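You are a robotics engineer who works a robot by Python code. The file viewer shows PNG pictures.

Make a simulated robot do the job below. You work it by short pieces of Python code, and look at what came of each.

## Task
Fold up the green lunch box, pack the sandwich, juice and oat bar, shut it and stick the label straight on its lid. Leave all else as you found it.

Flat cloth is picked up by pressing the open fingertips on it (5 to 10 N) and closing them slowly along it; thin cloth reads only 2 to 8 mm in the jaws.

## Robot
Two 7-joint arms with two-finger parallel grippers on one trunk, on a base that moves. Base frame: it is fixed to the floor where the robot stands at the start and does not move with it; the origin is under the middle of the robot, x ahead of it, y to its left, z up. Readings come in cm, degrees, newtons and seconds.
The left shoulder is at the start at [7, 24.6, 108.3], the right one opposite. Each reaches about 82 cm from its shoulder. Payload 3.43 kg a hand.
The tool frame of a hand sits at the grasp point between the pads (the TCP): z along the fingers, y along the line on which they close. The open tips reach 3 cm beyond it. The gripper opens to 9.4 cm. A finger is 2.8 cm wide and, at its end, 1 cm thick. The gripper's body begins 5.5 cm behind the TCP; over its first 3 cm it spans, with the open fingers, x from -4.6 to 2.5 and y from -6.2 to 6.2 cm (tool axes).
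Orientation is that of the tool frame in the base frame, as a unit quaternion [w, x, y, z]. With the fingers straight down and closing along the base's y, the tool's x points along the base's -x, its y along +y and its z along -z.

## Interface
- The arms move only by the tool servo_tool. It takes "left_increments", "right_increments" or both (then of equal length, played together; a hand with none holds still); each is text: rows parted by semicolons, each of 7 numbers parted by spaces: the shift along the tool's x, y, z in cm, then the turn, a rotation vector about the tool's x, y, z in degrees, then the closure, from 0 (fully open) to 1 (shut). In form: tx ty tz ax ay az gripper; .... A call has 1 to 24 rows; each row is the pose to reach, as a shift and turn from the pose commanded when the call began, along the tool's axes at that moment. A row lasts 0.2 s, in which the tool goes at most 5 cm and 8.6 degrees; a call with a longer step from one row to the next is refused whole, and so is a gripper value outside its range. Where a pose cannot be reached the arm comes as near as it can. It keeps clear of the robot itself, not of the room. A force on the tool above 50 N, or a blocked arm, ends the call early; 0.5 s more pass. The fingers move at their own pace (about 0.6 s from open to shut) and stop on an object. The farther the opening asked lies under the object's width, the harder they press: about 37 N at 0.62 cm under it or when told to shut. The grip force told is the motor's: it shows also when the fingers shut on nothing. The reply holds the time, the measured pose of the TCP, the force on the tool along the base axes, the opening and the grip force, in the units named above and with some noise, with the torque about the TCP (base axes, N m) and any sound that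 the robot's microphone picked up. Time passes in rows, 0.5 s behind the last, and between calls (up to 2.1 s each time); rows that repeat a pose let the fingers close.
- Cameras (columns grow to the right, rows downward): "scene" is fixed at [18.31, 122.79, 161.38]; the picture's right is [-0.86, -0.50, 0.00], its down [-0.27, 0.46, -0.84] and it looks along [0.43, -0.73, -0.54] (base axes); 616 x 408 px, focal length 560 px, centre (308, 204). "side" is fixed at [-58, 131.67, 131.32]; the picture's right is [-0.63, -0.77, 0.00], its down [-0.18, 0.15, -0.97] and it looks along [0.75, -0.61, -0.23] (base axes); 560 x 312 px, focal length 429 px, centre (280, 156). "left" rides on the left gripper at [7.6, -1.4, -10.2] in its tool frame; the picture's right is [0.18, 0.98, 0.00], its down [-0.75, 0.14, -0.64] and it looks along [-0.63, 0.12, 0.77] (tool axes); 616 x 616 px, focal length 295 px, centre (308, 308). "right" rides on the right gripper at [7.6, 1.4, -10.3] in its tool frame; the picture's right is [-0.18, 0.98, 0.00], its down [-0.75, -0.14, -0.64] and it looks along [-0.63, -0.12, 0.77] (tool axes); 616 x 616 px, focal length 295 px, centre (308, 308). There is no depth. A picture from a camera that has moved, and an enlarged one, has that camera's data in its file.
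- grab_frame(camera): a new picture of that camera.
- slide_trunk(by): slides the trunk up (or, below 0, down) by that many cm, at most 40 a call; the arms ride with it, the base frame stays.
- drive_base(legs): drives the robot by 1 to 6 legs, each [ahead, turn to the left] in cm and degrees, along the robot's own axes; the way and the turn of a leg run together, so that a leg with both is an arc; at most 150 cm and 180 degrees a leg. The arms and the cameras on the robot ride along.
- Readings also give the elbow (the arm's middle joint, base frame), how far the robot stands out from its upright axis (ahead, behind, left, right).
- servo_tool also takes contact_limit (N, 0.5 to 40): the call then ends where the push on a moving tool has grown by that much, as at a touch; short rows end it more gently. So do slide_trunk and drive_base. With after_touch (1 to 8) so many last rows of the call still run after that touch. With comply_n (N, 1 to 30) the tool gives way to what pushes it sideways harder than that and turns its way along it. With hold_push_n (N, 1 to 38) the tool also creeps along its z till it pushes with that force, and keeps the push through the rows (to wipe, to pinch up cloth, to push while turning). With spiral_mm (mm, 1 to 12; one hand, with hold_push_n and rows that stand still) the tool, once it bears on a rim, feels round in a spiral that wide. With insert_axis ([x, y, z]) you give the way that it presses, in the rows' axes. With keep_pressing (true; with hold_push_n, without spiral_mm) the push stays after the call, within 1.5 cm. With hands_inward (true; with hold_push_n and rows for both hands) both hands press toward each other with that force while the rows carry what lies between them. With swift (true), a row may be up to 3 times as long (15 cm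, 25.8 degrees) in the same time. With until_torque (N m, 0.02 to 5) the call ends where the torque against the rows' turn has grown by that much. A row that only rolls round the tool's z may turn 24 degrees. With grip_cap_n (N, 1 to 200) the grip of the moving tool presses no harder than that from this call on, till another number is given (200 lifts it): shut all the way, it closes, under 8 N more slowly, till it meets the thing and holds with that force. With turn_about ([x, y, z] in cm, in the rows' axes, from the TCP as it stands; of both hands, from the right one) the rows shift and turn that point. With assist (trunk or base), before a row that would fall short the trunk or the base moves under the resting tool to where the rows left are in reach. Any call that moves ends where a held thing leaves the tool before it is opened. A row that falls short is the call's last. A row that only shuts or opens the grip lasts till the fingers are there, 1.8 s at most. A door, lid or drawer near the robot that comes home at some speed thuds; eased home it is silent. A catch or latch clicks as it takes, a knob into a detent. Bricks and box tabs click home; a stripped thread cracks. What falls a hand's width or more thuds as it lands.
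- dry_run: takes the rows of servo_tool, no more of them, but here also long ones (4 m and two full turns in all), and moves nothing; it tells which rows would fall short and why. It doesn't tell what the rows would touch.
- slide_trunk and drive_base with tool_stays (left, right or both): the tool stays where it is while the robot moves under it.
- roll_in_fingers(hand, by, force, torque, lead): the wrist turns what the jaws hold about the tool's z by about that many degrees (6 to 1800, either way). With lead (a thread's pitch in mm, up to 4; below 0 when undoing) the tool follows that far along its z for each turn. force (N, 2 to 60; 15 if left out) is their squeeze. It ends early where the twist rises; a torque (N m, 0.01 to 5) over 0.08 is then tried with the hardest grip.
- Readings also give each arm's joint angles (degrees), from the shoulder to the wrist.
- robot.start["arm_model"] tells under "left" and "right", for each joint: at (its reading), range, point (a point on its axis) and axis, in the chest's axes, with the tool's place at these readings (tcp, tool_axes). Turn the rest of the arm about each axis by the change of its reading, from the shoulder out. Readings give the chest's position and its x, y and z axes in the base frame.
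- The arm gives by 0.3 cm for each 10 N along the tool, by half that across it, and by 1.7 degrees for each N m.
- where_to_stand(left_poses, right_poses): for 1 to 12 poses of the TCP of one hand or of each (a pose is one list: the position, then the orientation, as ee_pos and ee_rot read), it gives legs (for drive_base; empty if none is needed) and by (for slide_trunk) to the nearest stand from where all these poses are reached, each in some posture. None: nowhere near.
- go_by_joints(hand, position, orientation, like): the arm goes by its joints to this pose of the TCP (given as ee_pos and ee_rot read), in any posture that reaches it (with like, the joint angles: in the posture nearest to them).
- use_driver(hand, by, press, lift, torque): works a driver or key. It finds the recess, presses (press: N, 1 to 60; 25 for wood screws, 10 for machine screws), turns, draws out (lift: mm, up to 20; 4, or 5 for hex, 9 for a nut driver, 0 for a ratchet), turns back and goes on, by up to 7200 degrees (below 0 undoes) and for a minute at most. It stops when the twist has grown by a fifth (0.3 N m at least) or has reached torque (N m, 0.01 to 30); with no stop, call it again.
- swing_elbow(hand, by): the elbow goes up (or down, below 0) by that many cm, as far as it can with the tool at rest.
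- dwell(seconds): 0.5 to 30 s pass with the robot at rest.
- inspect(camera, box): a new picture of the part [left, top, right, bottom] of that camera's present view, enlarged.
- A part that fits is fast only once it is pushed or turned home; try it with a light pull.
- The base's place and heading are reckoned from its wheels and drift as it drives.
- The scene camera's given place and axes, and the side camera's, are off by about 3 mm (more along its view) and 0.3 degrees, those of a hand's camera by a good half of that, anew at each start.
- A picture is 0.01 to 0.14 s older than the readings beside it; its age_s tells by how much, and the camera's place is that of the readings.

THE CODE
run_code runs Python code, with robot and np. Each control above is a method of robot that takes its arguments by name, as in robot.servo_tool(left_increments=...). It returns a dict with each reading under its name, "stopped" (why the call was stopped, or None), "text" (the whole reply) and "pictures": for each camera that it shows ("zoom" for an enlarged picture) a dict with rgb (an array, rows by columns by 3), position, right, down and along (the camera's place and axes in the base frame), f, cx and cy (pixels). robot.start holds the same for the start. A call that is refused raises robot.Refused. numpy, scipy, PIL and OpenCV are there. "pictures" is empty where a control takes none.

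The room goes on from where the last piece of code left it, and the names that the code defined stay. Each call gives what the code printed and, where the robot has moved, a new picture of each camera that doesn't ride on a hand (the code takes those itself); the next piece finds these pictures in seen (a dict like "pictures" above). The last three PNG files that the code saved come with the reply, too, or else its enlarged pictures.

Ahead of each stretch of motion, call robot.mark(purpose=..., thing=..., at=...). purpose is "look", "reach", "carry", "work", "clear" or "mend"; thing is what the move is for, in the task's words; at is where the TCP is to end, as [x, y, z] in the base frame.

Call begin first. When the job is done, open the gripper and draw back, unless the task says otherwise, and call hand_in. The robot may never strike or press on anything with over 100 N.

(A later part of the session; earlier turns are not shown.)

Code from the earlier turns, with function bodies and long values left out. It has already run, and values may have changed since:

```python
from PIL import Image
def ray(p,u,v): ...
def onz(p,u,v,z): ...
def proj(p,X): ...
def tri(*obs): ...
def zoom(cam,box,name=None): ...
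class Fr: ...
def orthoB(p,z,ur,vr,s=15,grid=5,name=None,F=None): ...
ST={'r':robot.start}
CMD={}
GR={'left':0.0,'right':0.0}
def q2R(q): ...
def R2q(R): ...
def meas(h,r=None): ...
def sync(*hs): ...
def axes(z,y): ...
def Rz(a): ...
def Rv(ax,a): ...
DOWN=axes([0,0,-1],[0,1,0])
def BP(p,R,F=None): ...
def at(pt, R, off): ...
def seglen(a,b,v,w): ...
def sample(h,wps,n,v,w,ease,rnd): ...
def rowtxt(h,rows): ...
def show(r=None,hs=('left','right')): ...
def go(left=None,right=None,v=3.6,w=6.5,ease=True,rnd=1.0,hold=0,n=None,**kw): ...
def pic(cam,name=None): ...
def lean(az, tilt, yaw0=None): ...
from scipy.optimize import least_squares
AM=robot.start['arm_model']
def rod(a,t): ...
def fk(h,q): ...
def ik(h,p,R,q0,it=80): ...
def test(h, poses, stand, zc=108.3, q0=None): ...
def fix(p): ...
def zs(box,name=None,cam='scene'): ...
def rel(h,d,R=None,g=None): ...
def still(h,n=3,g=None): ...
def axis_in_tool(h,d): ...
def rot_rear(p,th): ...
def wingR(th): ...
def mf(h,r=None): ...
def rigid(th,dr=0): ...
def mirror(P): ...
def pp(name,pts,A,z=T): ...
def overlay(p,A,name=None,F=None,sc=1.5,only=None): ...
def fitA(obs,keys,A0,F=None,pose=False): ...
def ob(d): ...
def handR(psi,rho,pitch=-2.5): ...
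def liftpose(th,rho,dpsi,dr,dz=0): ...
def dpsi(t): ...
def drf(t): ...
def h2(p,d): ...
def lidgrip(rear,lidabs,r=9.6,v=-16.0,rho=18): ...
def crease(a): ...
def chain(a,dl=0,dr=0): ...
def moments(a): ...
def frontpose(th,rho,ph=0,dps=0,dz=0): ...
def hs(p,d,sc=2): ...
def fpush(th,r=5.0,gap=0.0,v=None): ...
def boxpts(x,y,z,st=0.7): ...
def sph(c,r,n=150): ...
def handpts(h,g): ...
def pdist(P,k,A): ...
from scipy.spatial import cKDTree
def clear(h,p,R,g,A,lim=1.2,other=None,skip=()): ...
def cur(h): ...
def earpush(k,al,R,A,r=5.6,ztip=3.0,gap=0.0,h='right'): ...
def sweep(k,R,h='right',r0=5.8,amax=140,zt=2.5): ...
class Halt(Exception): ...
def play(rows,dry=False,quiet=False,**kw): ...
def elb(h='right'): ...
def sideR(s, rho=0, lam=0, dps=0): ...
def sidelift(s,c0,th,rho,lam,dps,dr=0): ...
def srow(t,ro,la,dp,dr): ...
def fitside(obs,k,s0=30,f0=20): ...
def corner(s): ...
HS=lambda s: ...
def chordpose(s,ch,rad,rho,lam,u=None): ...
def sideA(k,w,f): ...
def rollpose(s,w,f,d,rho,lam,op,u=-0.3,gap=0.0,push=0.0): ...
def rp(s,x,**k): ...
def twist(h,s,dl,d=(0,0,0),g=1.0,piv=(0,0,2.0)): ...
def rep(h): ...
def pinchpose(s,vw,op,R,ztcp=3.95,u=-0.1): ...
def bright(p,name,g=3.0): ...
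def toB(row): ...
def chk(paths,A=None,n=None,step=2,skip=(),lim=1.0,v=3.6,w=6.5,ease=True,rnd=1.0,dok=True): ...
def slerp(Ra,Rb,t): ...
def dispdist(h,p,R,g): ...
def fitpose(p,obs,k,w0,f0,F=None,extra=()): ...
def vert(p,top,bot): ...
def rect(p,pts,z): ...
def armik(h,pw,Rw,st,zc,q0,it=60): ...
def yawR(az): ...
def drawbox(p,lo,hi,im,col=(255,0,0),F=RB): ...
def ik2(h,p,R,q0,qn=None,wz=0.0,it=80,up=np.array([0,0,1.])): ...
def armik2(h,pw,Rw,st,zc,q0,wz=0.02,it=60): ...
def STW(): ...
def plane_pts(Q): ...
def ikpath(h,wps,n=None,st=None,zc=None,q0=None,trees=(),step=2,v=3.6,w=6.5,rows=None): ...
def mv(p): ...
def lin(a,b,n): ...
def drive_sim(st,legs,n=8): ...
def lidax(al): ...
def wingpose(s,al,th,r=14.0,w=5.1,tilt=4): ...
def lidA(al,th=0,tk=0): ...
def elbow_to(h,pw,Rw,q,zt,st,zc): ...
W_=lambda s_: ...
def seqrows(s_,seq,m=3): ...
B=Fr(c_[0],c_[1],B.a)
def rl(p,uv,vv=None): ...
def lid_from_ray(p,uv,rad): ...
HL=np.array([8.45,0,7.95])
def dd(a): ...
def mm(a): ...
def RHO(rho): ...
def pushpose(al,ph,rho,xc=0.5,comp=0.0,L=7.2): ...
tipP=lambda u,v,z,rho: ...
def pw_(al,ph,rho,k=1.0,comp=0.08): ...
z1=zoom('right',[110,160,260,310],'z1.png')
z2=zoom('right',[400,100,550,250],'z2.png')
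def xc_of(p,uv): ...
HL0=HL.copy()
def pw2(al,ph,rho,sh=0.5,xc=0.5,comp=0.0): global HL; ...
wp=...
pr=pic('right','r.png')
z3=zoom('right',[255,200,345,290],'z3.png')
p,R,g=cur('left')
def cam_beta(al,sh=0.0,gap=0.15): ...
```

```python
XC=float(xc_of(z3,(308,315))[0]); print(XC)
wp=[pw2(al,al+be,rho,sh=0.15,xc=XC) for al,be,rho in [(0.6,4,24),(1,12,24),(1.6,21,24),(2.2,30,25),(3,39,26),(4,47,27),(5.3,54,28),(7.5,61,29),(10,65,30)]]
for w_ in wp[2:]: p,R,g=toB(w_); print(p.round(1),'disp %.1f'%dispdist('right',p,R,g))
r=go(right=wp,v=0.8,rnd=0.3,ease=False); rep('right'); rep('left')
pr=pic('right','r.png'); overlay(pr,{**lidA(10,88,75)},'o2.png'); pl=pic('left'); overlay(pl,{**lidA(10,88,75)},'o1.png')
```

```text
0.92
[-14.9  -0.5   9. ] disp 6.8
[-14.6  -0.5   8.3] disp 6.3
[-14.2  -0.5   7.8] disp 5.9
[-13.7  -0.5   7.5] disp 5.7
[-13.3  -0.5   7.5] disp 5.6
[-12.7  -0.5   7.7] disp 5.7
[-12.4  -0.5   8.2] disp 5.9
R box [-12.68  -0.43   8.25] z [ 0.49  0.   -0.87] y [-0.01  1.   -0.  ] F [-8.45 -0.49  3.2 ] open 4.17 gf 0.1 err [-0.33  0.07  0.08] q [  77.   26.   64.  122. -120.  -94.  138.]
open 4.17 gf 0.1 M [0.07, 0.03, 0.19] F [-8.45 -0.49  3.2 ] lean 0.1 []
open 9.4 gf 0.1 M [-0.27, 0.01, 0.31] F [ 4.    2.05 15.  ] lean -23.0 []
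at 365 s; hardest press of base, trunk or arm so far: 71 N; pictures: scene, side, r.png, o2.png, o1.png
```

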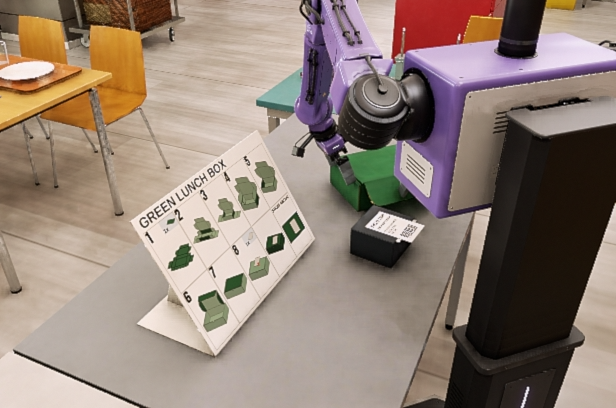

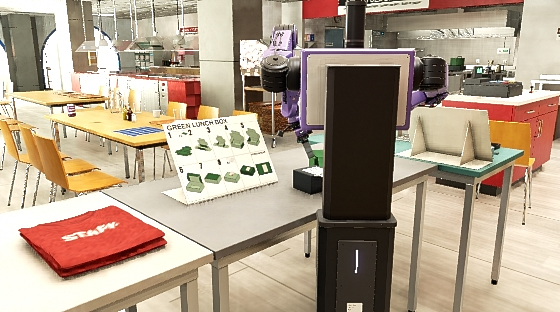

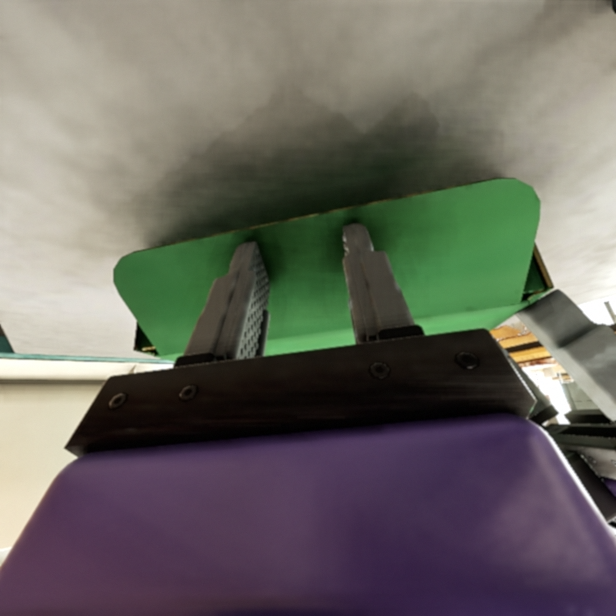

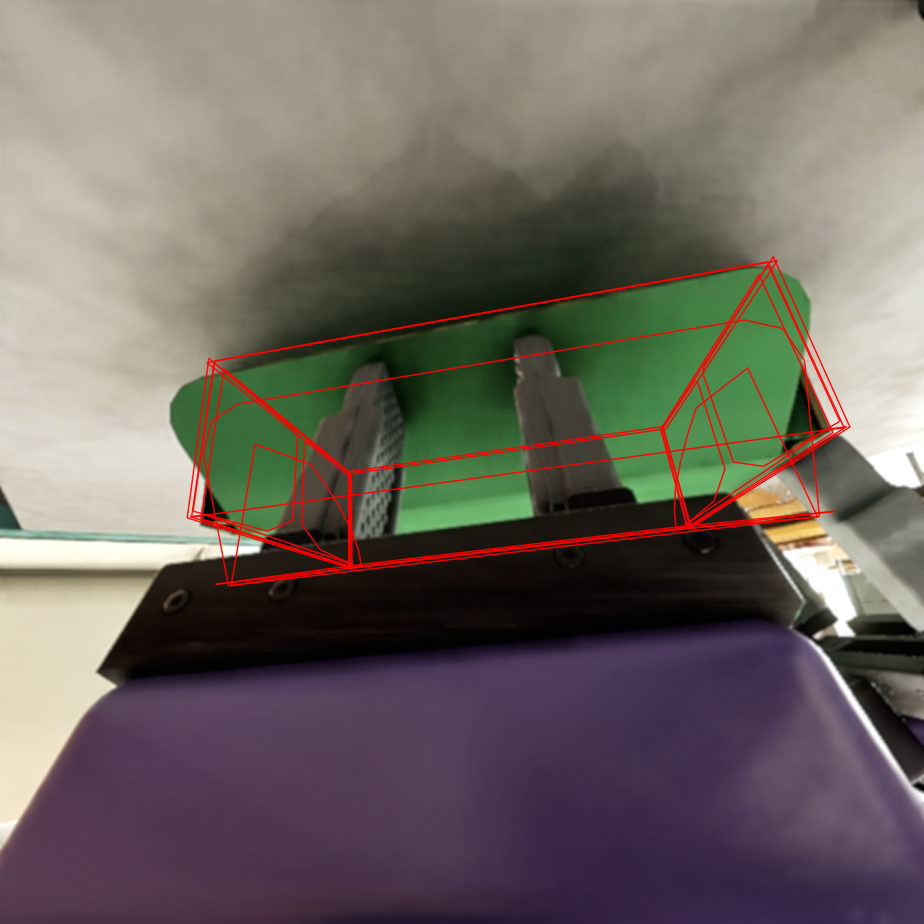

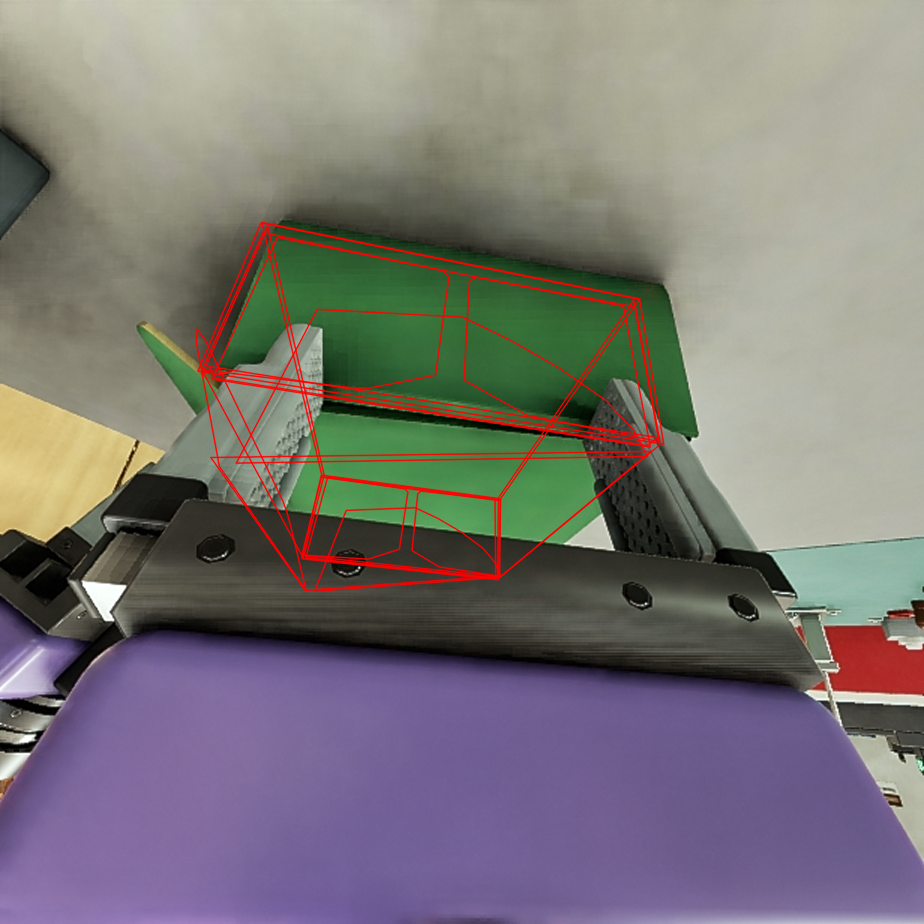

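```python
pR=pic('right','r.png'); pL=pic('left','l.png'); pS=pic('scene','s.png')
print(cur('left')[0],cur('right')[0],GR)
```

```text
[ 0.03 14.7   9.89] [-12.35  -0.5    8.17] {'left': 0.0, 'right': 0.55}
at 365 s; hardest press of base, trunk or arm so far: 71 N; pictures: r.png, l.png, s.png
```

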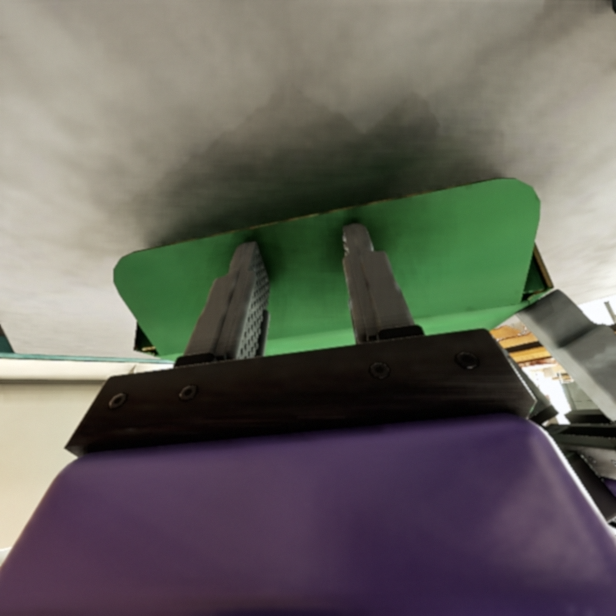

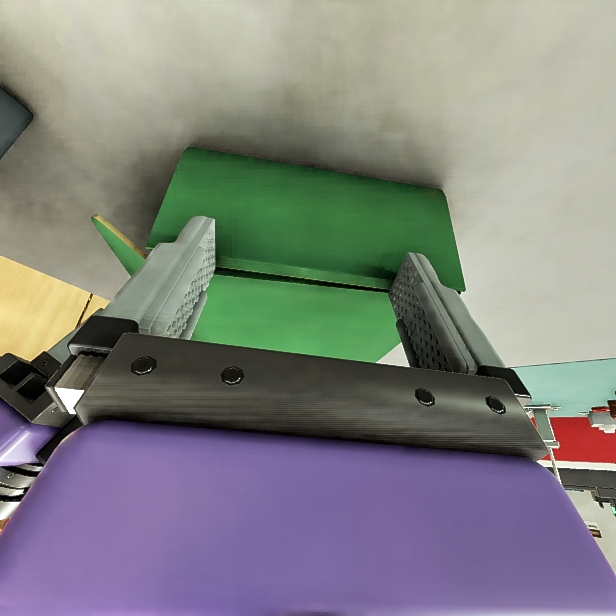

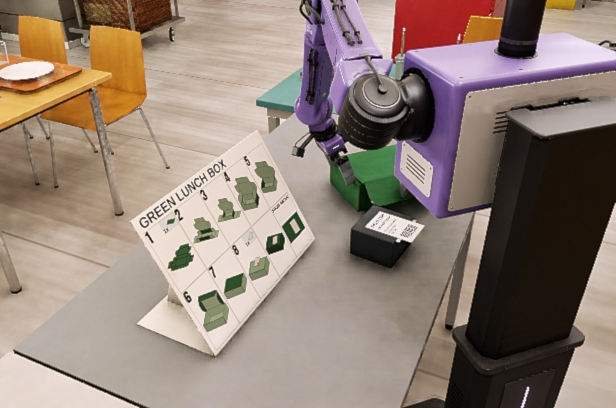

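```python
z1=zs([320,135,420,215],'z1.png')
z2=zs([180,200,320,345],'z2.png')
A_=lidA(2,90,50)
a=overlay(pL,A_,None,only=['front','rear','sL','tL','tuck','lid']); b=overlay(pR,A_,None,only=['front','tuck','lid'])
Image.fromarray(np.hstack([a[:620],b[:620]])).save('o.png')
```

```text
at 365 s; hardest press of base, trunk or arm so far: 71 N; pictures: z1.png, z2.png, o.png
```

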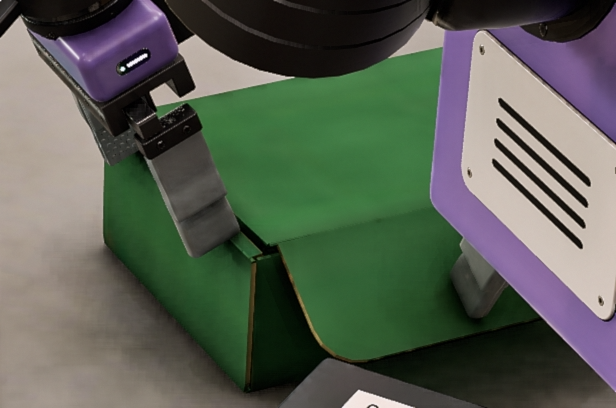

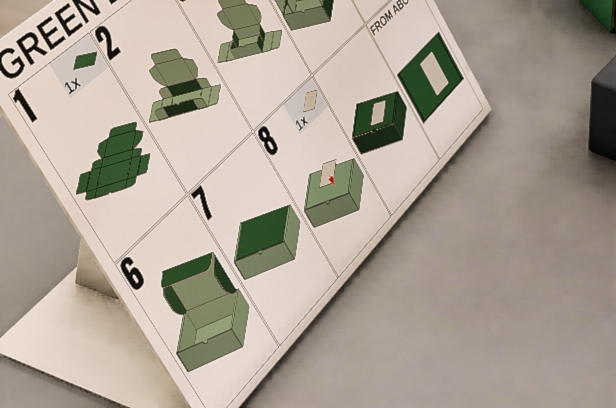

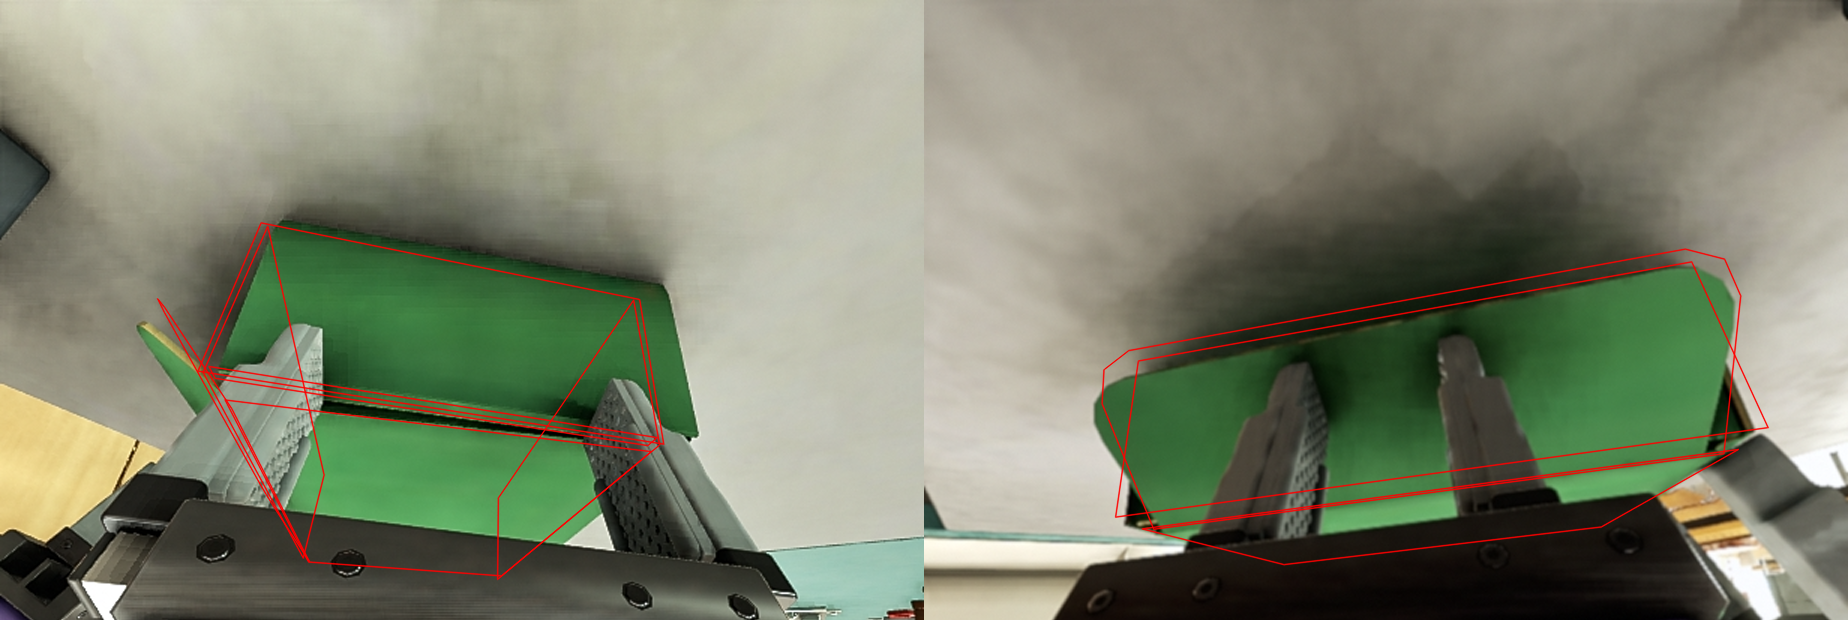

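```python
za=zoom('left',[70,120,270,320]); zb=zoom('left',[340,150,540,350]); zc=zoom('right',[90,210,250,370]); zd=zoom('right',[430,160,590,320])
def gam(p,g=0.7): return (255*(np.asarray(p['rgb'])/255.)**g).astype(np.uint8)
Image.fromarray(np.hstack([gam(za),gam(zb)])).save('a.png'); Image.fromarray(np.hstack([gam(zc),gam(zd)])).save('b.png')
print(za['rgb'].shape)
```

```text
(616, 616, 3)
at 365 s; hardest press of base, trunk or arm so far: 71 N; pictures: a.png, b.png
```

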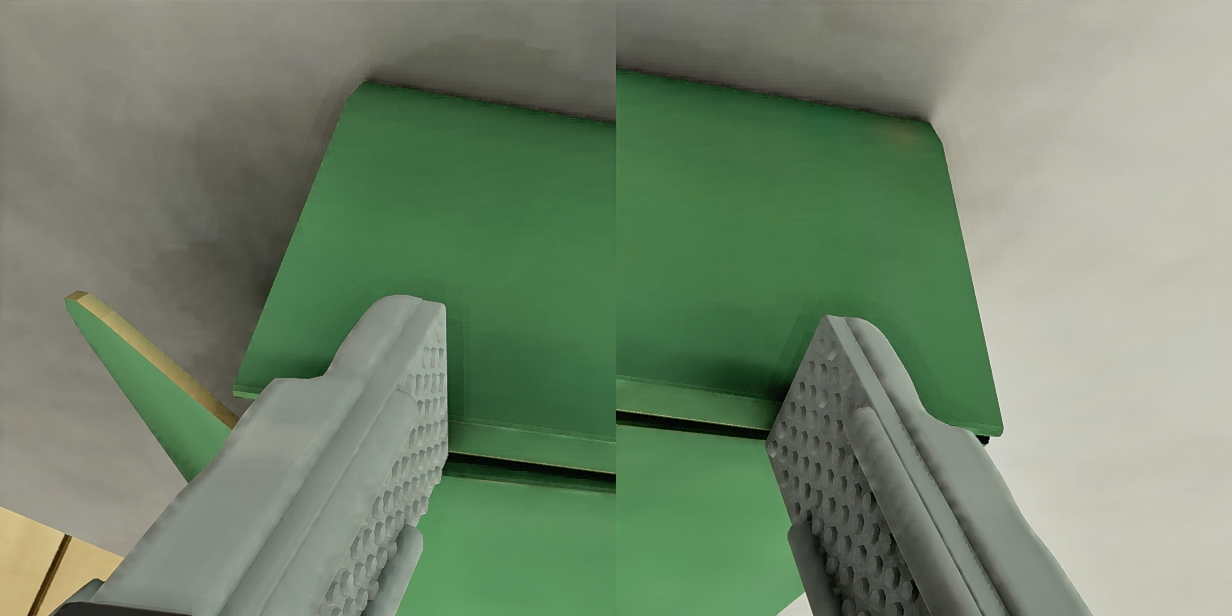

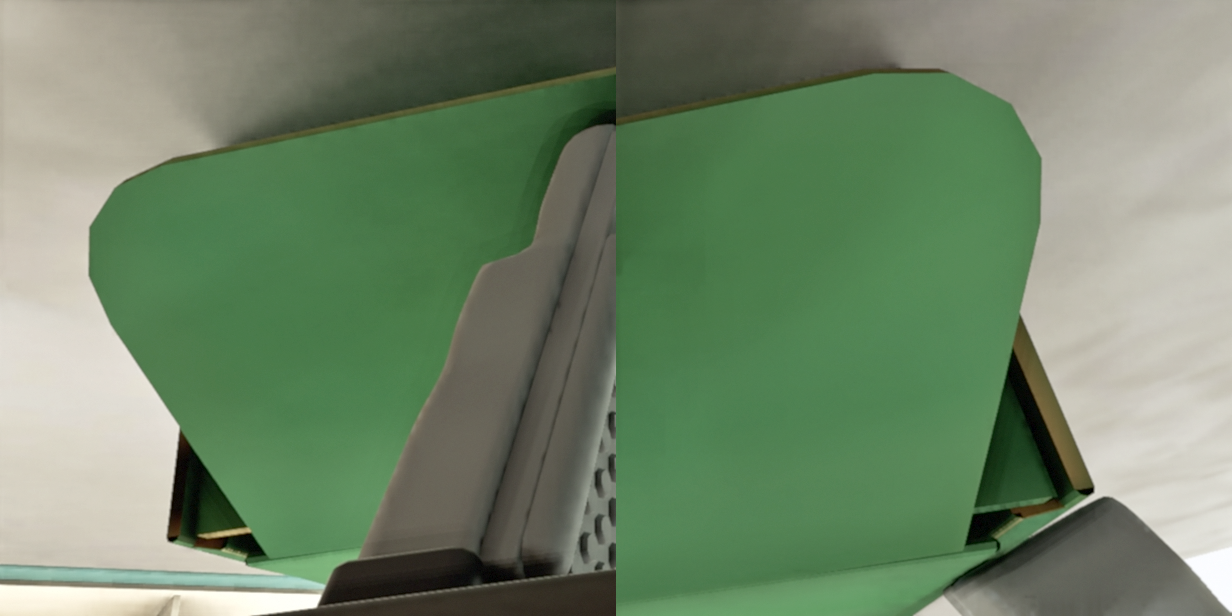

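```python
def fitB(obs,F0):
    def f(x):
        G=Fr(F0.x+x[0],F0.y+x[1],F0.a+x[2]); return np.concatenate([(proj(p,G.W(np.array(pt,float)))-np.array(uv)).ravel() for p,pt,uv in obs])
    s=least_squares(f,[0,0,0]); G=Fr(F0.x+s.x[0],F0.y+s.x[1],F0.a+s.x[2]); print('shift',F0.B([G.x,G.y,80]).round(2),'yaw %.2f'%s.x[2],'res',s.fun.round(1)); return G
obs=[(za,(-8.5,13.1,7.95),(234,386)),(zb,(8.5,13.1,7.95),(387,430)),(za,(-8.5,13.1,0.9),(349,97)),(zb,(8.5,13.1,0.9),(327,143)),(zd,(-8.5,13.1,7.95),(477,490)),(zc,(-8.5,-13.1,7.95),(168,540))]
G=fitB(obs,B)
obs2=[(za,(-8.5,12.95,7.95),(234,386)),(zb,(8.5,12.95,7.95),(387,430)),(zd,(-8.5,12.95,7.95),(477,490)),(zc,(-8.5,-12.95,7.95),(168,540))]
G2=fitB(obs2,B)
for nm,p,uv,z in [('Lfront bot',za,(366,79),0.1),('Lrear bot',zb,(314,123),0.1),('Lfront top',za,(234,386),7.95),('Lrear top',zb,(387,430),7.95)]:
    print(nm,G2.B(onz(p,*uv,80+z)).round(2))
print(G2.B(tri([(za,234,386),(zd,477,490)])) if False else '')
```

```text
shift [1.36 0.07 0.  ] yaw 2.56 res [ 4.2  8.5 -4.8  1.7 -0.1 16.4 -2.9  9.1 20.8 10.5  6.8  9.7]
shift [1.26 0.05 0.  ] yaw 2.22 res [  5.   12.8 -13.4   7.5  12.6  11.1   8.4   6.4]
Lfront bot [-8.29 13.29  0.1 ]
Lrear bot [ 8.39 13.22  0.1 ]
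Lfront top [-8.47 13.29  7.95]
Lrear top [ 8.58 13.24  7.95]

at 365 s; hardest press of base, trunk or arm so far: 71 N; pictures: none, as the robot has not moved
```

```python
def f(x):
    G=Fr(B.x+x[0],B.y+x[1],B.a+x[2]); W,H,Lh=x[3:6]
    o=[(za,(-Lh,W,H),(234,386)),(zb,(Lh,W,H),(387,430)),(zd,(-Lh,W,H),(477,490)),(zc,(-Lh,-W,H),(168,540)),(za,(-Lh+0.2,W,0.15),(366,79)),(zb,(Lh-0.2,W,0.15),(314,123))]
    return np.r_[np.concatenate([(proj(p,G.W(np.array(pt,float)))-np.array(uv)).ravel() for p,pt,uv in o]),(Lh-8.5)*30]
s=least_squares(f,[0,0,0,13,7.9,8.5]); print(s.x.round(2),s.fun.round(1))
G=Fr(B.x+s.x[0],B.y+s.x[1],B.a+s.x[2]); print(B.B([G.x,G.y,80]))
# tuck tip left corner triangulated
X,e=tri((za,72,298),(zd,330,74)); print(G.B(X),e)
X,e=tri((za,234,386),(zd,477,490)); print(G.B(X),e)
for p,uv in[(zd,(349,551)),(zd,(385,541)),(zc,(268,556)),(zc,(246,560))]:
    for z in (8.2,8.6): print(uv,z,G.B(onz(p,*uv,80+z)).round(2))
print(G.B(meas('right')[0]),G.B(meas('left')[0]))
```

```text
[ 1.11 -0.93  2.77 13.16  7.77  8.59] [ 5.8  2.3 -1.3 -5.7 11.7 -1.8  0.2  1.4  0.6 15.1  0.8  4.7  2.6]
[ 1.44 -0.03  0.  ]
[-13.86  10.2    4.12] [0.16961178201457336, 0.1696117820145708]
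[-8.67 13.04  7.74] [0.08600354510332171, 0.08600354510331985]
(349, 551) 8.2 [-7.94 11.46  8.2 ]
(349, 551) 8.6 [-9.32 10.75  8.6 ]
(385, 541) 8.2 [-8.19 11.84  8.2 ]
(385, 541) 8.6 [-9.54 11.1   8.6 ]
(268, 556) 8.2 [ -8.24 -11.38   8.2 ]
(268, 556) 8.6 [ -9.59 -10.34   8.6 ]
(246, 560) 8.2 [ -8.19 -11.85   8.2 ]
(246, 560) 8.6 [ -9.55 -10.77   8.6 ]
[-14.13   0.28   8.25] [-0.59 14.83 10.52]
at 365 s; hardest press of base, trunk or arm so far: 71 N; pictures: none, as the robot has not moved
```

```python
B_old=B; B=G
r=ST['r']; 
for h in('left','right'):
    print(h,'F',np.array(r[h+'_force'])@B.R,'mean',mf(h),'M',np.array(r[h+'_moment'])@B.R, B.B(meas(h)[0]), cur(h)[0])
print(AM['left']['lim'])
print(r['text'][:1500])
pl=cur('left')[0]
for nm,R,pt in [('a',handR(0,0,0),[10.3,0.3,7.2]),('c',handR(-180,0,0),[10.3,0.3,7.2]),('b',handR(-90,10,0),[10.5,0.3,7.2])]:
    print(nm)
    Rm=slerp(cur('left')[1],R,0.5)
    w=[(*BP(pl+[0.3,0.5,3],cur('left')[1]),0),(*BP([8,10,14],Rm),0),(*BP([11.5,1,12],R),0),(*BP(pt,R),0)]
    ikpath('left',w,step=4)
```

```text
left F [ 4.09  1.85 15.  ] mean [ 4.09  1.85 15.  ] M [-0.22 -0.15  0.31] [-0.59 14.83 10.52] [-0.7  14.78  9.89]
right F [-8.46 -0.08  3.2 ] mean [-8.46 -0.08  3.2 ] M [0.04 0.07 0.19] [-14.13   0.28   8.25] [-13.8    0.2    8.17]
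[[ -66.  170.]
 [ -23.  147.]
 [-147.  147.]
 [   2.  144.]
 [-164.  164.]
 [-164.  164.]
 [-172.  172.]]
time: 364.8
left_ee_pos: [77.94, 6.03, 90.52]
left_ee_rot: [0.093, 0.881, 0.429, -0.177]
left_force: [4.4, -0.9, 15.0]
left_moment: [-0.27, 0.01, 0.31]
left_opening: 9.4
left_finger_force: 0.1
left_joint angles: [121.1, -5.0, 4.8, 96.2, -140.7, 33.7, 47.2]
left_elbow: [71.54, 24.38, 136.85]
right_ee_pos: [58.44, 2.19, 88.25]
right_ee_rot: [0.241, 0.318, 0.913, -0.084]
right_force: [-6.9, 4.9, 3.2]
right_moment: [0.07, 0.03, 0.19]
right_opening: 4.17
right_finger_force: 0.1
right_joint angles: [76.6, 26.3, 64.0, 122.1, -119.7, -94.2, 137.6]
right_elbow: [35.07, -18.56, 116.95]
right joints allow a turn about the tool's z of: [90.0, -280.0]
trunk travel left (down, up): [-82.8, 1.2]
robot x, y, heading: [32.26, 29.86, -40.5]
stands out: [56.2, 27.2, 30.9, 42.1]
chest position: [32.13, 29.68, 124.7]
chest axes: [[0.7611, -0.6486, 0.0022], [0.6486, 0.7611, 0.0002], [-0.0018, 0.0013, 1.0]]
hardest press of base, trunk or arm so far: 71 N
stops so far: 3, the hardest at 55 N
a
0 [78.2  6.1 91.8] e0.0/0.0 mg16(j2) q [ 123.   -7.    3.   96. -140.   37.   47.] el [ 71.  25. 138.] arm/hand []
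4 [80.1  1.9 93.4] e0.0/0.0 mg4(j2) q [ 123.  -19.   -3.   89. -138.   42.   74.] el [ 66.  21. 137.] arm/hand []
8 [81.8 -4.  93.8] e0.5/0.7 mg0(j2) q [ 116.  -23.   -4.   70. -159.   47.  127.] el [ 66.  19. 134.] arm/hand []
12 [80.2 -9.9 92.5] e7.7/11.5 mg0(j2) q [ 100.  -23.  -19.   44. -164.   66.  167.] el [ 67.  19. 127.] arm/hand []
16 [ 78.2 -12.1  87.2] e12.7/4.5 mg0(j2) q [  76.  -23.  -57.   19. -151.   80.  172.] el [ 68.  20. 116.] arm/hand []
c
0 [78.2  6.1 91.8] e0.0/0.0 mg16(j2) q [ 123.   -7.    3.   96. -141.   37.   46.] el [ 71.  25. 138.] arm/hand []
4 [80.1  1.9 93.4] e0.0/0.0 mg6(j2) q [ 120.  -17.   -3.   82. -150.   51.   37.] el [ 68.  21. 136.] arm/hand []
8 [81.7 -4.1 93.7] e0.4/0.6 mg0(j2) q [ 109.  -23.  -10.   58. -164.   66.   23.] el [ 67.  19. 131.] arm/hand []
12 [80.2 -9.9 92.5] e7.5/9.4 mg0(j2) q [  94.  -23.  -26.   34. -164.   77.    6.] el [ 68.  19. 124.] arm/hand []
16 [ 78.2 -12.1  87.2] e12.1/10.7 mg0(j2) q [  81.  -23.  -42.   23. -160.   76.    2.] el [ 68.  19. 118.] arm/hand []
b
0 [78.4  5.8 91.9] e0.0/0.0 mg12(j2) q [ 123.  -11.    1.   96. -137.   40.   44.] el [ 69.  23. 138.] arm/hand []
4 [80.8 -7.8 93. ] e0.9/1.0 mg0(j2) q [ 106.  -23.   -7.   54. -162.   59.   78.] el [ 67.  18. 129.] arm/hand []
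7 [ 78.4 -12.2  87.2] e3.9/3.2 mg0(j2) q [  74.  -23.  -56.   10. -141.   78.   88.] el [ 68.  20. 116.] arm/hand []
at 365 s; hardest press of base, trunk or arm so far: 71 N; pictures: none, as the robot has not moved
```

```python
def leanR(psi,tu,tv): # hand leans: top toward -u by tu, toward +v by tv
    return Rv([0,1,0],-tu)*Rv([1,0,0],-tv)*Rz(psi)*DOWN
print(leanR(0,10,20).apply([0,0,-1]))
for nm,R,pt in [('c20',leanR(-180,0,20),[10.3,3.5,6.5]),('c25/8',leanR(-180,8,25),[10.3,3.5,6.8]),('b30',leanR(-90,0,30),[10.5,0.3,7.5]),('b35',leanR(-90,0,38),[12,0.3,7.5]),('b30/10',leanR(-90,8,30),[11.5,0.3,7.5])]:
    print(nm)
    Rm=slerp(cur('left')[1],R,0.5)
    w=[(*BP(pl+[0.3,0.5,3],cur('left')[1]),0),(*BP([8,11,14],Rm),0),(*BP(np.array(pt)+[1,1,5],R),0),(*BP(pt,R),0)]
    ikpath('left',w,step=4)
```

```text
[-0.16  0.34  0.93]
c20
0 [78.2  6.1 91.9] e0.0/0.0 mg16(j2) q [ 123.   -7.    3.   96. -141.   37.   46.] el [ 71.  25. 138.] arm/hand []
4 [80.6  1.9 93.5] e0.0/0.0 mg11(j2) q [ 121.  -12.    0.   85. -146.   47.   30.] el [ 69.  23. 137.] arm/hand []
8 [82.4 -3.7 93.4] e0.0/0.0 mg6(j2) q [ 112.  -17.   -5.   67. -151.   55.    7.] el [ 69.  20. 132.] arm/hand []
12 [81.6 -8.4 91.8] e0.0/0.0 mg1(j2) q [ 102.  -22.  -10.   51. -153.   60.  -14.] el [ 68.  19. 128.] arm/hand []
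15 [80.1 -9.5 86.5] e0.2/0.2 mg0(j2) q [  92.  -23.  -14.   41. -151.   58.  -16.] el [ 67.  18. 123.] arm/hand []
c25/8
0 [78.2  6.1 91.8] e0.0/0.0 mg16(j2) q [ 123.   -7.    3.   96. -141.   37.   46.] el [ 71.  25. 138.] arm/hand []
4 [80.4  2.3 93.4] e0.0/0.0 mg12(j2) q [ 122.  -11.    2.   88. -143.   42.   31.] el [ 69.  23. 137.] arm/hand []
8 [82.5 -3.  93.7] e0.0/0.0 mg9(j2) q [ 116.  -14.   -0.   75. -146.   45.    8.] el [ 69.  21. 134.] arm/hand []
12 [81.8 -7.6 92.3] e0.0/0.0 mg6(j2) q [ 110.  -17.    0.   65. -147.   43.  -15.] el [ 69.  20. 131.] arm/hand []
16 [80.1 -9.5 86.8] e0.0/0.0 mg4(j2) q [  99.  -19.   -2.   55. -144.   40.  -25.] el [ 68.  19. 126.] arm/hand []
b30
0 [78.4  5.8 91.9] e0.0/0.0 mg13(j2) q [ 123.  -10.    1.   96. -137.   40.   44.] el [ 70.  24. 138.] arm/hand []
4 [81.1 -7.6 93.2] e0.0/0.0 mg5(j2) q [ 107.  -18.   -5.   59. -144.   58.   59.] el [ 69.  20. 130.] arm/hand []
7 [ 78.4 -12.2  87.5] e0.0/0.0 mg1(j2) q [  90.  -22.  -11.   38. -143.   59.   67.] el [ 68.  19. 122.] arm/hand []
b35
0 [78.4  5.7 92. ] e0.0/0.0 mg13(j2) q [ 123.  -10.    1.   96. -136.   40.   43.] el [ 70.  24. 138.] arm/hand []
4 [81.7 -8.2 93.2] e0.0/0.0 mg8(j2) q [ 104.  -15.   -5.   56. -139.   61.   53.] el [ 70.  20. 129.] arm/hand []
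7 [ 79.6 -13.1  87.5] e0.0/0.0 mg5(j2) q [  83.  -18.  -16.   27. -135.   65.   61.] el [ 69.  20. 118.] arm/hand []
b30/10
0 [78.4  5.7 92. ] e0.0/0.0 mg13(j2) q [ 123.  -10.    1.   96. -136.   40.   43.] el [ 70.  24. 138.] arm/hand []
4 [81.5 -8.  93.2] e0.0/0.0 mg6(j2) q [ 110.  -17.   -1.   64. -141.   48.   57.] el [ 69.  20. 131.] arm/hand []
7 [ 79.2 -12.8  87.5] e0.0/0.0 mg3(j2) q [  94.  -20.   -4.   45. -142.   45.   64.] el [ 68.  19. 124.] arm/hand []
at 365 s; hardest press of base, trunk or arm so far: 71 N; pictures: none, as the robot has not moved
```

```python
RB=leanR(-180,7,24); gB=0.22
ptB=np.array([10.35,2.8,7.3])
print('at lid 30:',clear('left',ptB,RB,gB,lidA(30,90,100),lim=2.0))
Rl=cur('left')[1]; pl=B.B(meas('left')[0])
wL_=[(*BP(pl+[0.2,0.5,2.6],slerp(Rl,RB,0.08)),0),(*BP([6.5,12,14.3],slerp(Rl,RB,0.5)),0.05),(*BP([12.0,5.5,13.2],slerp(Rl,RB,0.92)),gB),(*BP(ptB+[1.0,0,0],RB),gB)]
n=chk({'left':wL_},A=lidA(2,90,35),lim=1.5)
go(left=wL_,dry=True)
```

```text
at lid 30: fing-rear 0.2, fing-lid 0.2, body-rear 1.5, body-lid 0.7, body-wL 1.2, body-tL 2.0, body-iL 2.0
0 l [-0.5 15.1 11.7] g0.00 fing-lid 1.4, fing-wL 1.4, fing-sL 1.1, fing-tL 1.1, fing-iL 1.4, hands 11.1 e0.0/0.0 mg14(j2) elb[ 70.  24. 138.]
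2 l [ 1.  14.6 13.4] g0.01 hands 12.5 e0.0/0.0 mg11(j2) elb[ 68.  23. 138.]
4 l [ 3.5 13.5 13.8] g0.03 hands 14.5 e0.0/0.0 mg9(j2) elb[ 68.  22. 137.]
6 l [ 6.2 12.  14.2] g0.05 hands 16.7 e0.0/0.0 mg7(j2) elb[ 68.  21. 136.]
8 l [ 8.5  9.6 13.9] g0.11 fing-rear 1.4, fing-lid 1.2, fing-erL 1.4, fing-wL 1.2, fing-sL 1.1, fing-tL 1.1, fing-iL 1.2, hands 18.5 e0.0/0.0 mg5(j2) elb[ 68.  20. 134.]
10 l [10.6  7.2 13.5] g0.18 fing-rear 0.7, fing-lid 0.7, hands 19.9 e0.0/0.0 mg3(j2) elb[ 67.  19. 132.]
12 l [11.7  4.9 11.5] g0.22 hands 19.8 e0.0/0.0 mg1(j2) elb[ 67.  19. 129.]
14 l [11.4  2.8  7.3] g0.22 fing-rear 1.2, fing-lid 1.2, body-rear 1.4, body-lid 1.4, hands 18.3 e0.2/0.2 mg0(j2) elb[ 67.  18. 125.]
DRY 15 every row is in reach
at 365 s; hardest press of base, trunk or arm so far: 71 N; pictures: scene, side
```

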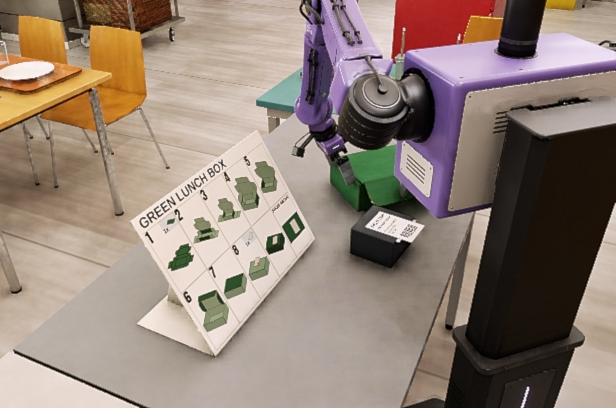

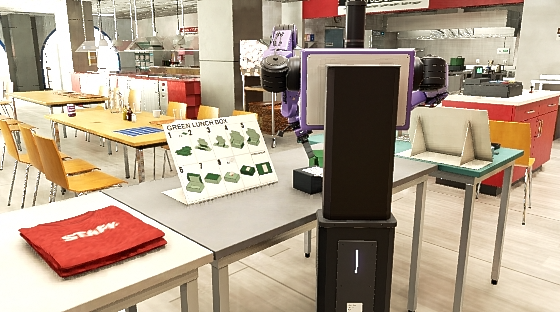

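```python
for k,v_ in list(globals().items()):
    if isinstance(v_,cKDTree): print(k,v_.data.min(0).round(),v_.data.max(0).round())
RB=leanR(-180,8,25)
ptB=np.array([10.35,2.8,7.5])
wL_=[(*BP(pl+[0.2,0.5,2.8],slerp(Rl,RB,0.08)),0),(*BP([7.0,12.5,14.8],slerp(Rl,RB,0.52)),0.05),(*BP([12.2,6.2,13.8],slerp(Rl,RB,0.92)),gB),(*BP(ptB+[0.9,0,0],RB),gB)]
trs=[v_ for k,v_ in globals().items() if isinstance(v_,cKDTree)]
ikpath('left',wL_,trees=trs,step=3)
print('at lid 30:',clear('left',ptB,RB,gB,lidA(30,90,100),lim=2.0))
```

```text
TB [71. 25. 80.] [ 88.  69. 107.]
TB2 [ 31. -74.  80.] [ 74. -55. 107.]
TG [ 66. -78.  80.] [ 66. -60. 100.]
TBo [72. 26. 80.] [ 90.  70. 107.]
0 [78.2  6.2 91.8] e0.0/0.0 mg17(j2) q [ 123.   -6.    4.   97. -141.   36.   43.] el [ 71.  25. 138.] arm/hand ['15.6/7.5', '68.1/58.8', '78.5/62.9', '16.8/8.2']
3 [80.   3.9 93.9] e0.0/0.0 mg14(j2) q [ 124.   -9.    2.   93. -143.   39.   29.] el [ 70.  24. 138.] arm/hand ['17.6/11.6', '66.4/55.5', '77.3/60.7', '18.7/12.2']
6 [82.3  0.1 94.6] e0.0/0.0 mg12(j2) q [ 121.  -11.    1.   83. -146.   43.   11.] el [ 70.  23. 137.] arm/hand ['20.4/14.6', '63.6/51.6', '74.8/57.5', '21.4/15.6']
9 [83.  -4.9 94.2] e0.0/0.0 mg8(j2) q [ 115.  -15.   -0.   71. -147.   45.   -7.] el [ 69.  21. 134.] arm/hand ['23.4/18.6', '59.3/47.5', '70.7/53.4', '24.5/19.6']
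12 [82.4 -9.  91.8] e0.0/0.0 mg5(j2) q [ 106.  -18.   -2.   58. -147.   46.  -20.] el [ 69.  20. 129.] arm/hand ['24.7/21.9', '55.5/44.2', '66.5/48.9', '25.9/22.9']
14 [ 80.5 -10.7  87.5] e0.0/0.0 mg3(j2) q [  97.  -20.   -4.   51. -146.   43.  -23.] el [ 68.  19. 125.] arm/hand ['24.5/23.1', '53.7/43.3', '63.6/46.1', '25.8/24.0']
at lid 30: fing-rear 0.2, fing-lid 0.2, body-rear 1.5, body-lid 0.7, body-wL 1.2, body-tL 1.9, body-iL 1.9
at 365 s; hardest press of base, trunk or arm so far: 71 N; pictures: none, as the robot has not moved
```

```python
robot.mark(purpose='reach',thing='green lunch box (rear wall, to back it up)',at=B.W(ptB).round(1).tolist())
pr,Rr,gr=cur('right')
n=16
rowsL=sample('left',wL_,n,3.6,6.5,True,1.0)
rowsR=[(*BP(pr+np.array([-0.25,0,0])*min(1,(i+1)/2),Rr),gr) for i in range(n)]
rowsL=[(CMD['left'][0]+[0,0,0.3],CMD['left'][1],0)]+rowsL; rowsR=[rowsR[0]]+rowsR
rowsL+= [rowsL[-1]]*2; rowsR+=[rowsR[-1]]*2
r=play({'left':rowsL,'right':rowsR})
print(np.array(r['right_moment'])@B.R)
pL=pic('left'); pR=pic('right')
A_=lidA(2,90,37)
a=overlay(pL,A_,None,only=['rear','sL','sR','lid']); b=overlay(pR,A_,None,only=['front','tuck','lid'])
Image.fromarray(np.hstack([a[:720],b[:720]])).save('o.png')
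```

```text
L box [11.29  2.77  7.27] z [ 0.13 -0.42 -0.9 ] y [-0.06 -0.91  0.41] F [ 0.6  -0.31 -0.3 ] open 7.32 gf 0.0 err [ 0.04 -0.03 -0.23] q [  98.  -18.    1.   52. -152.   41.  -20.]
R box [-14.05   0.27   8.42] z [ 0.5  -0.02 -0.86] y [0.05 1.   0.01] F [-0.44 -0.07  5.5 ] open 4.2 gf 0.1 err [0.01 0.07 0.25] q [  77.   26.   64.  123. -120.  -95.  139.]
  >> left_mean force: [0.18, -0.54, -0.47]
  >> right_mean force: [0.15, 0.18, 6.46]
[ 0.14 -0.18  0.03]
at 369 s; hardest press of base, trunk or arm so far: 71 N; pictures: scene, side, o.png
```

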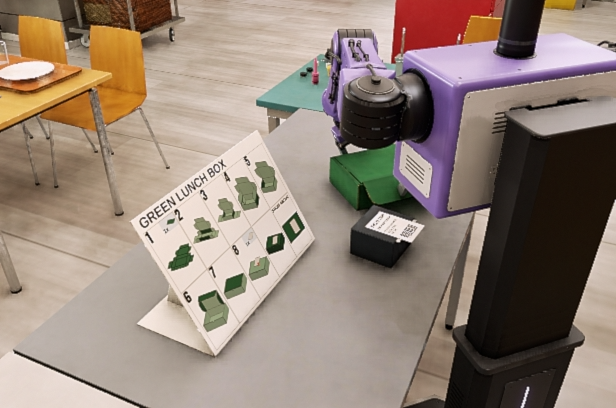

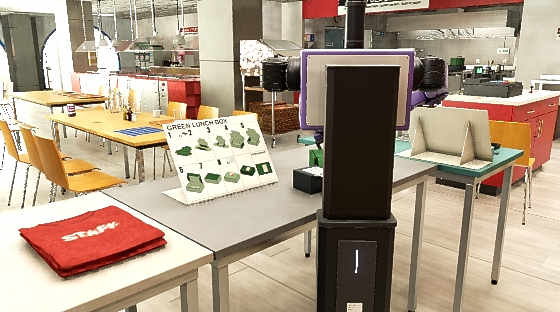

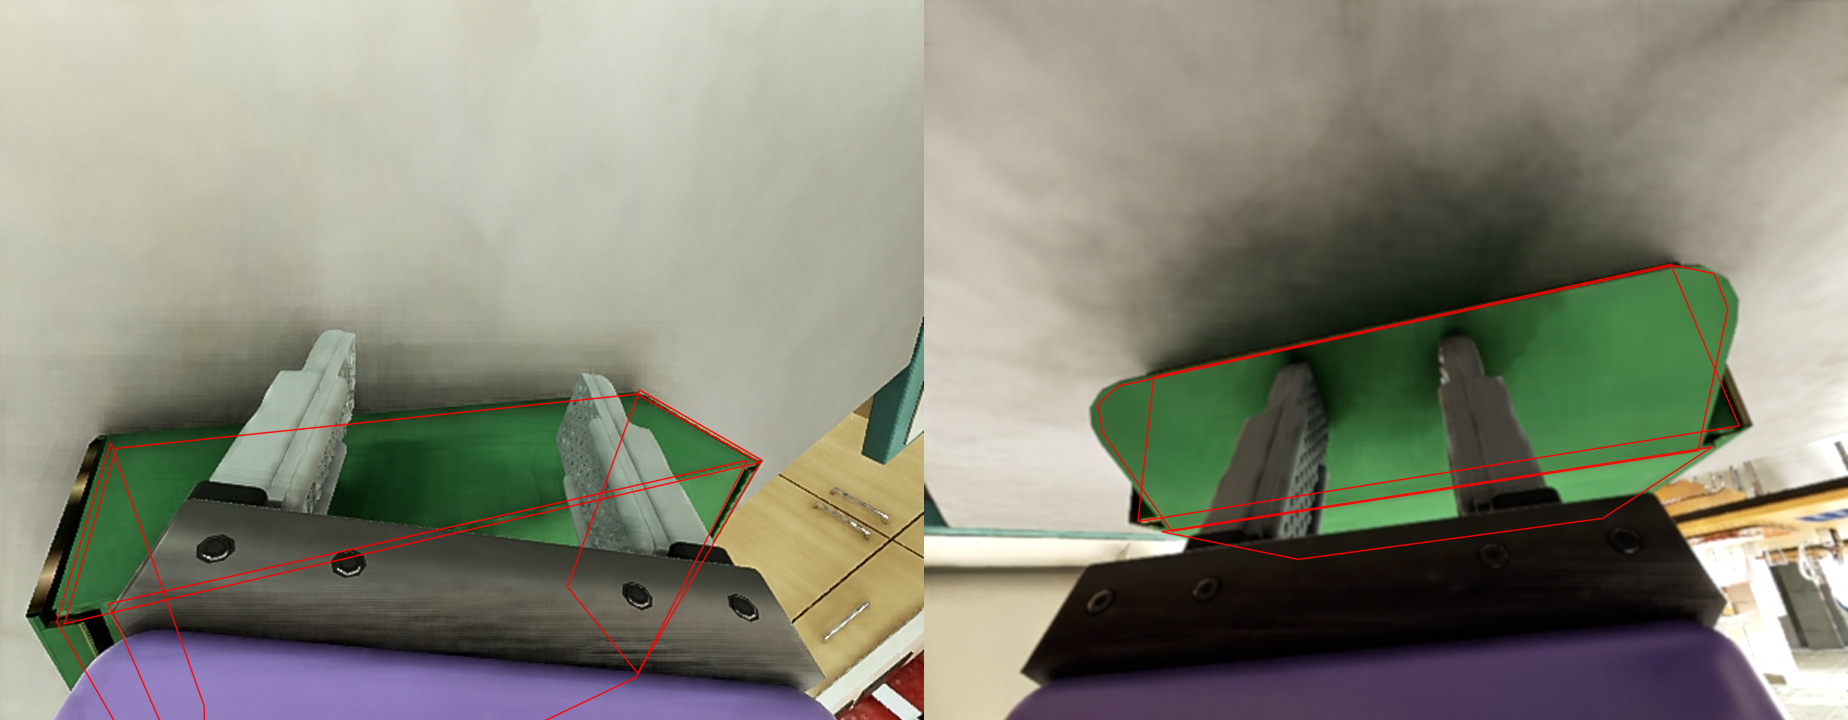

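```python
za=zoom('left',[0,270,180,450]); zb=zoom('left',[380,220,560,400]); zc=zoom('right',[90,210,250,370]); zd=zoom('right',[430,160,590,320])
Image.fromarray(np.hstack([gam(za),gam(zb)])).save('a.png'); Image.fromarray(np.hstack([gam(zc),gam(zd)])).save('b.png')
z1=zs([320,135,420,215],'z1.png')
```

```text
at 369 s; hardest press of base, trunk or arm so far: 71 N; pictures: a.png, b.png, z1.png
```

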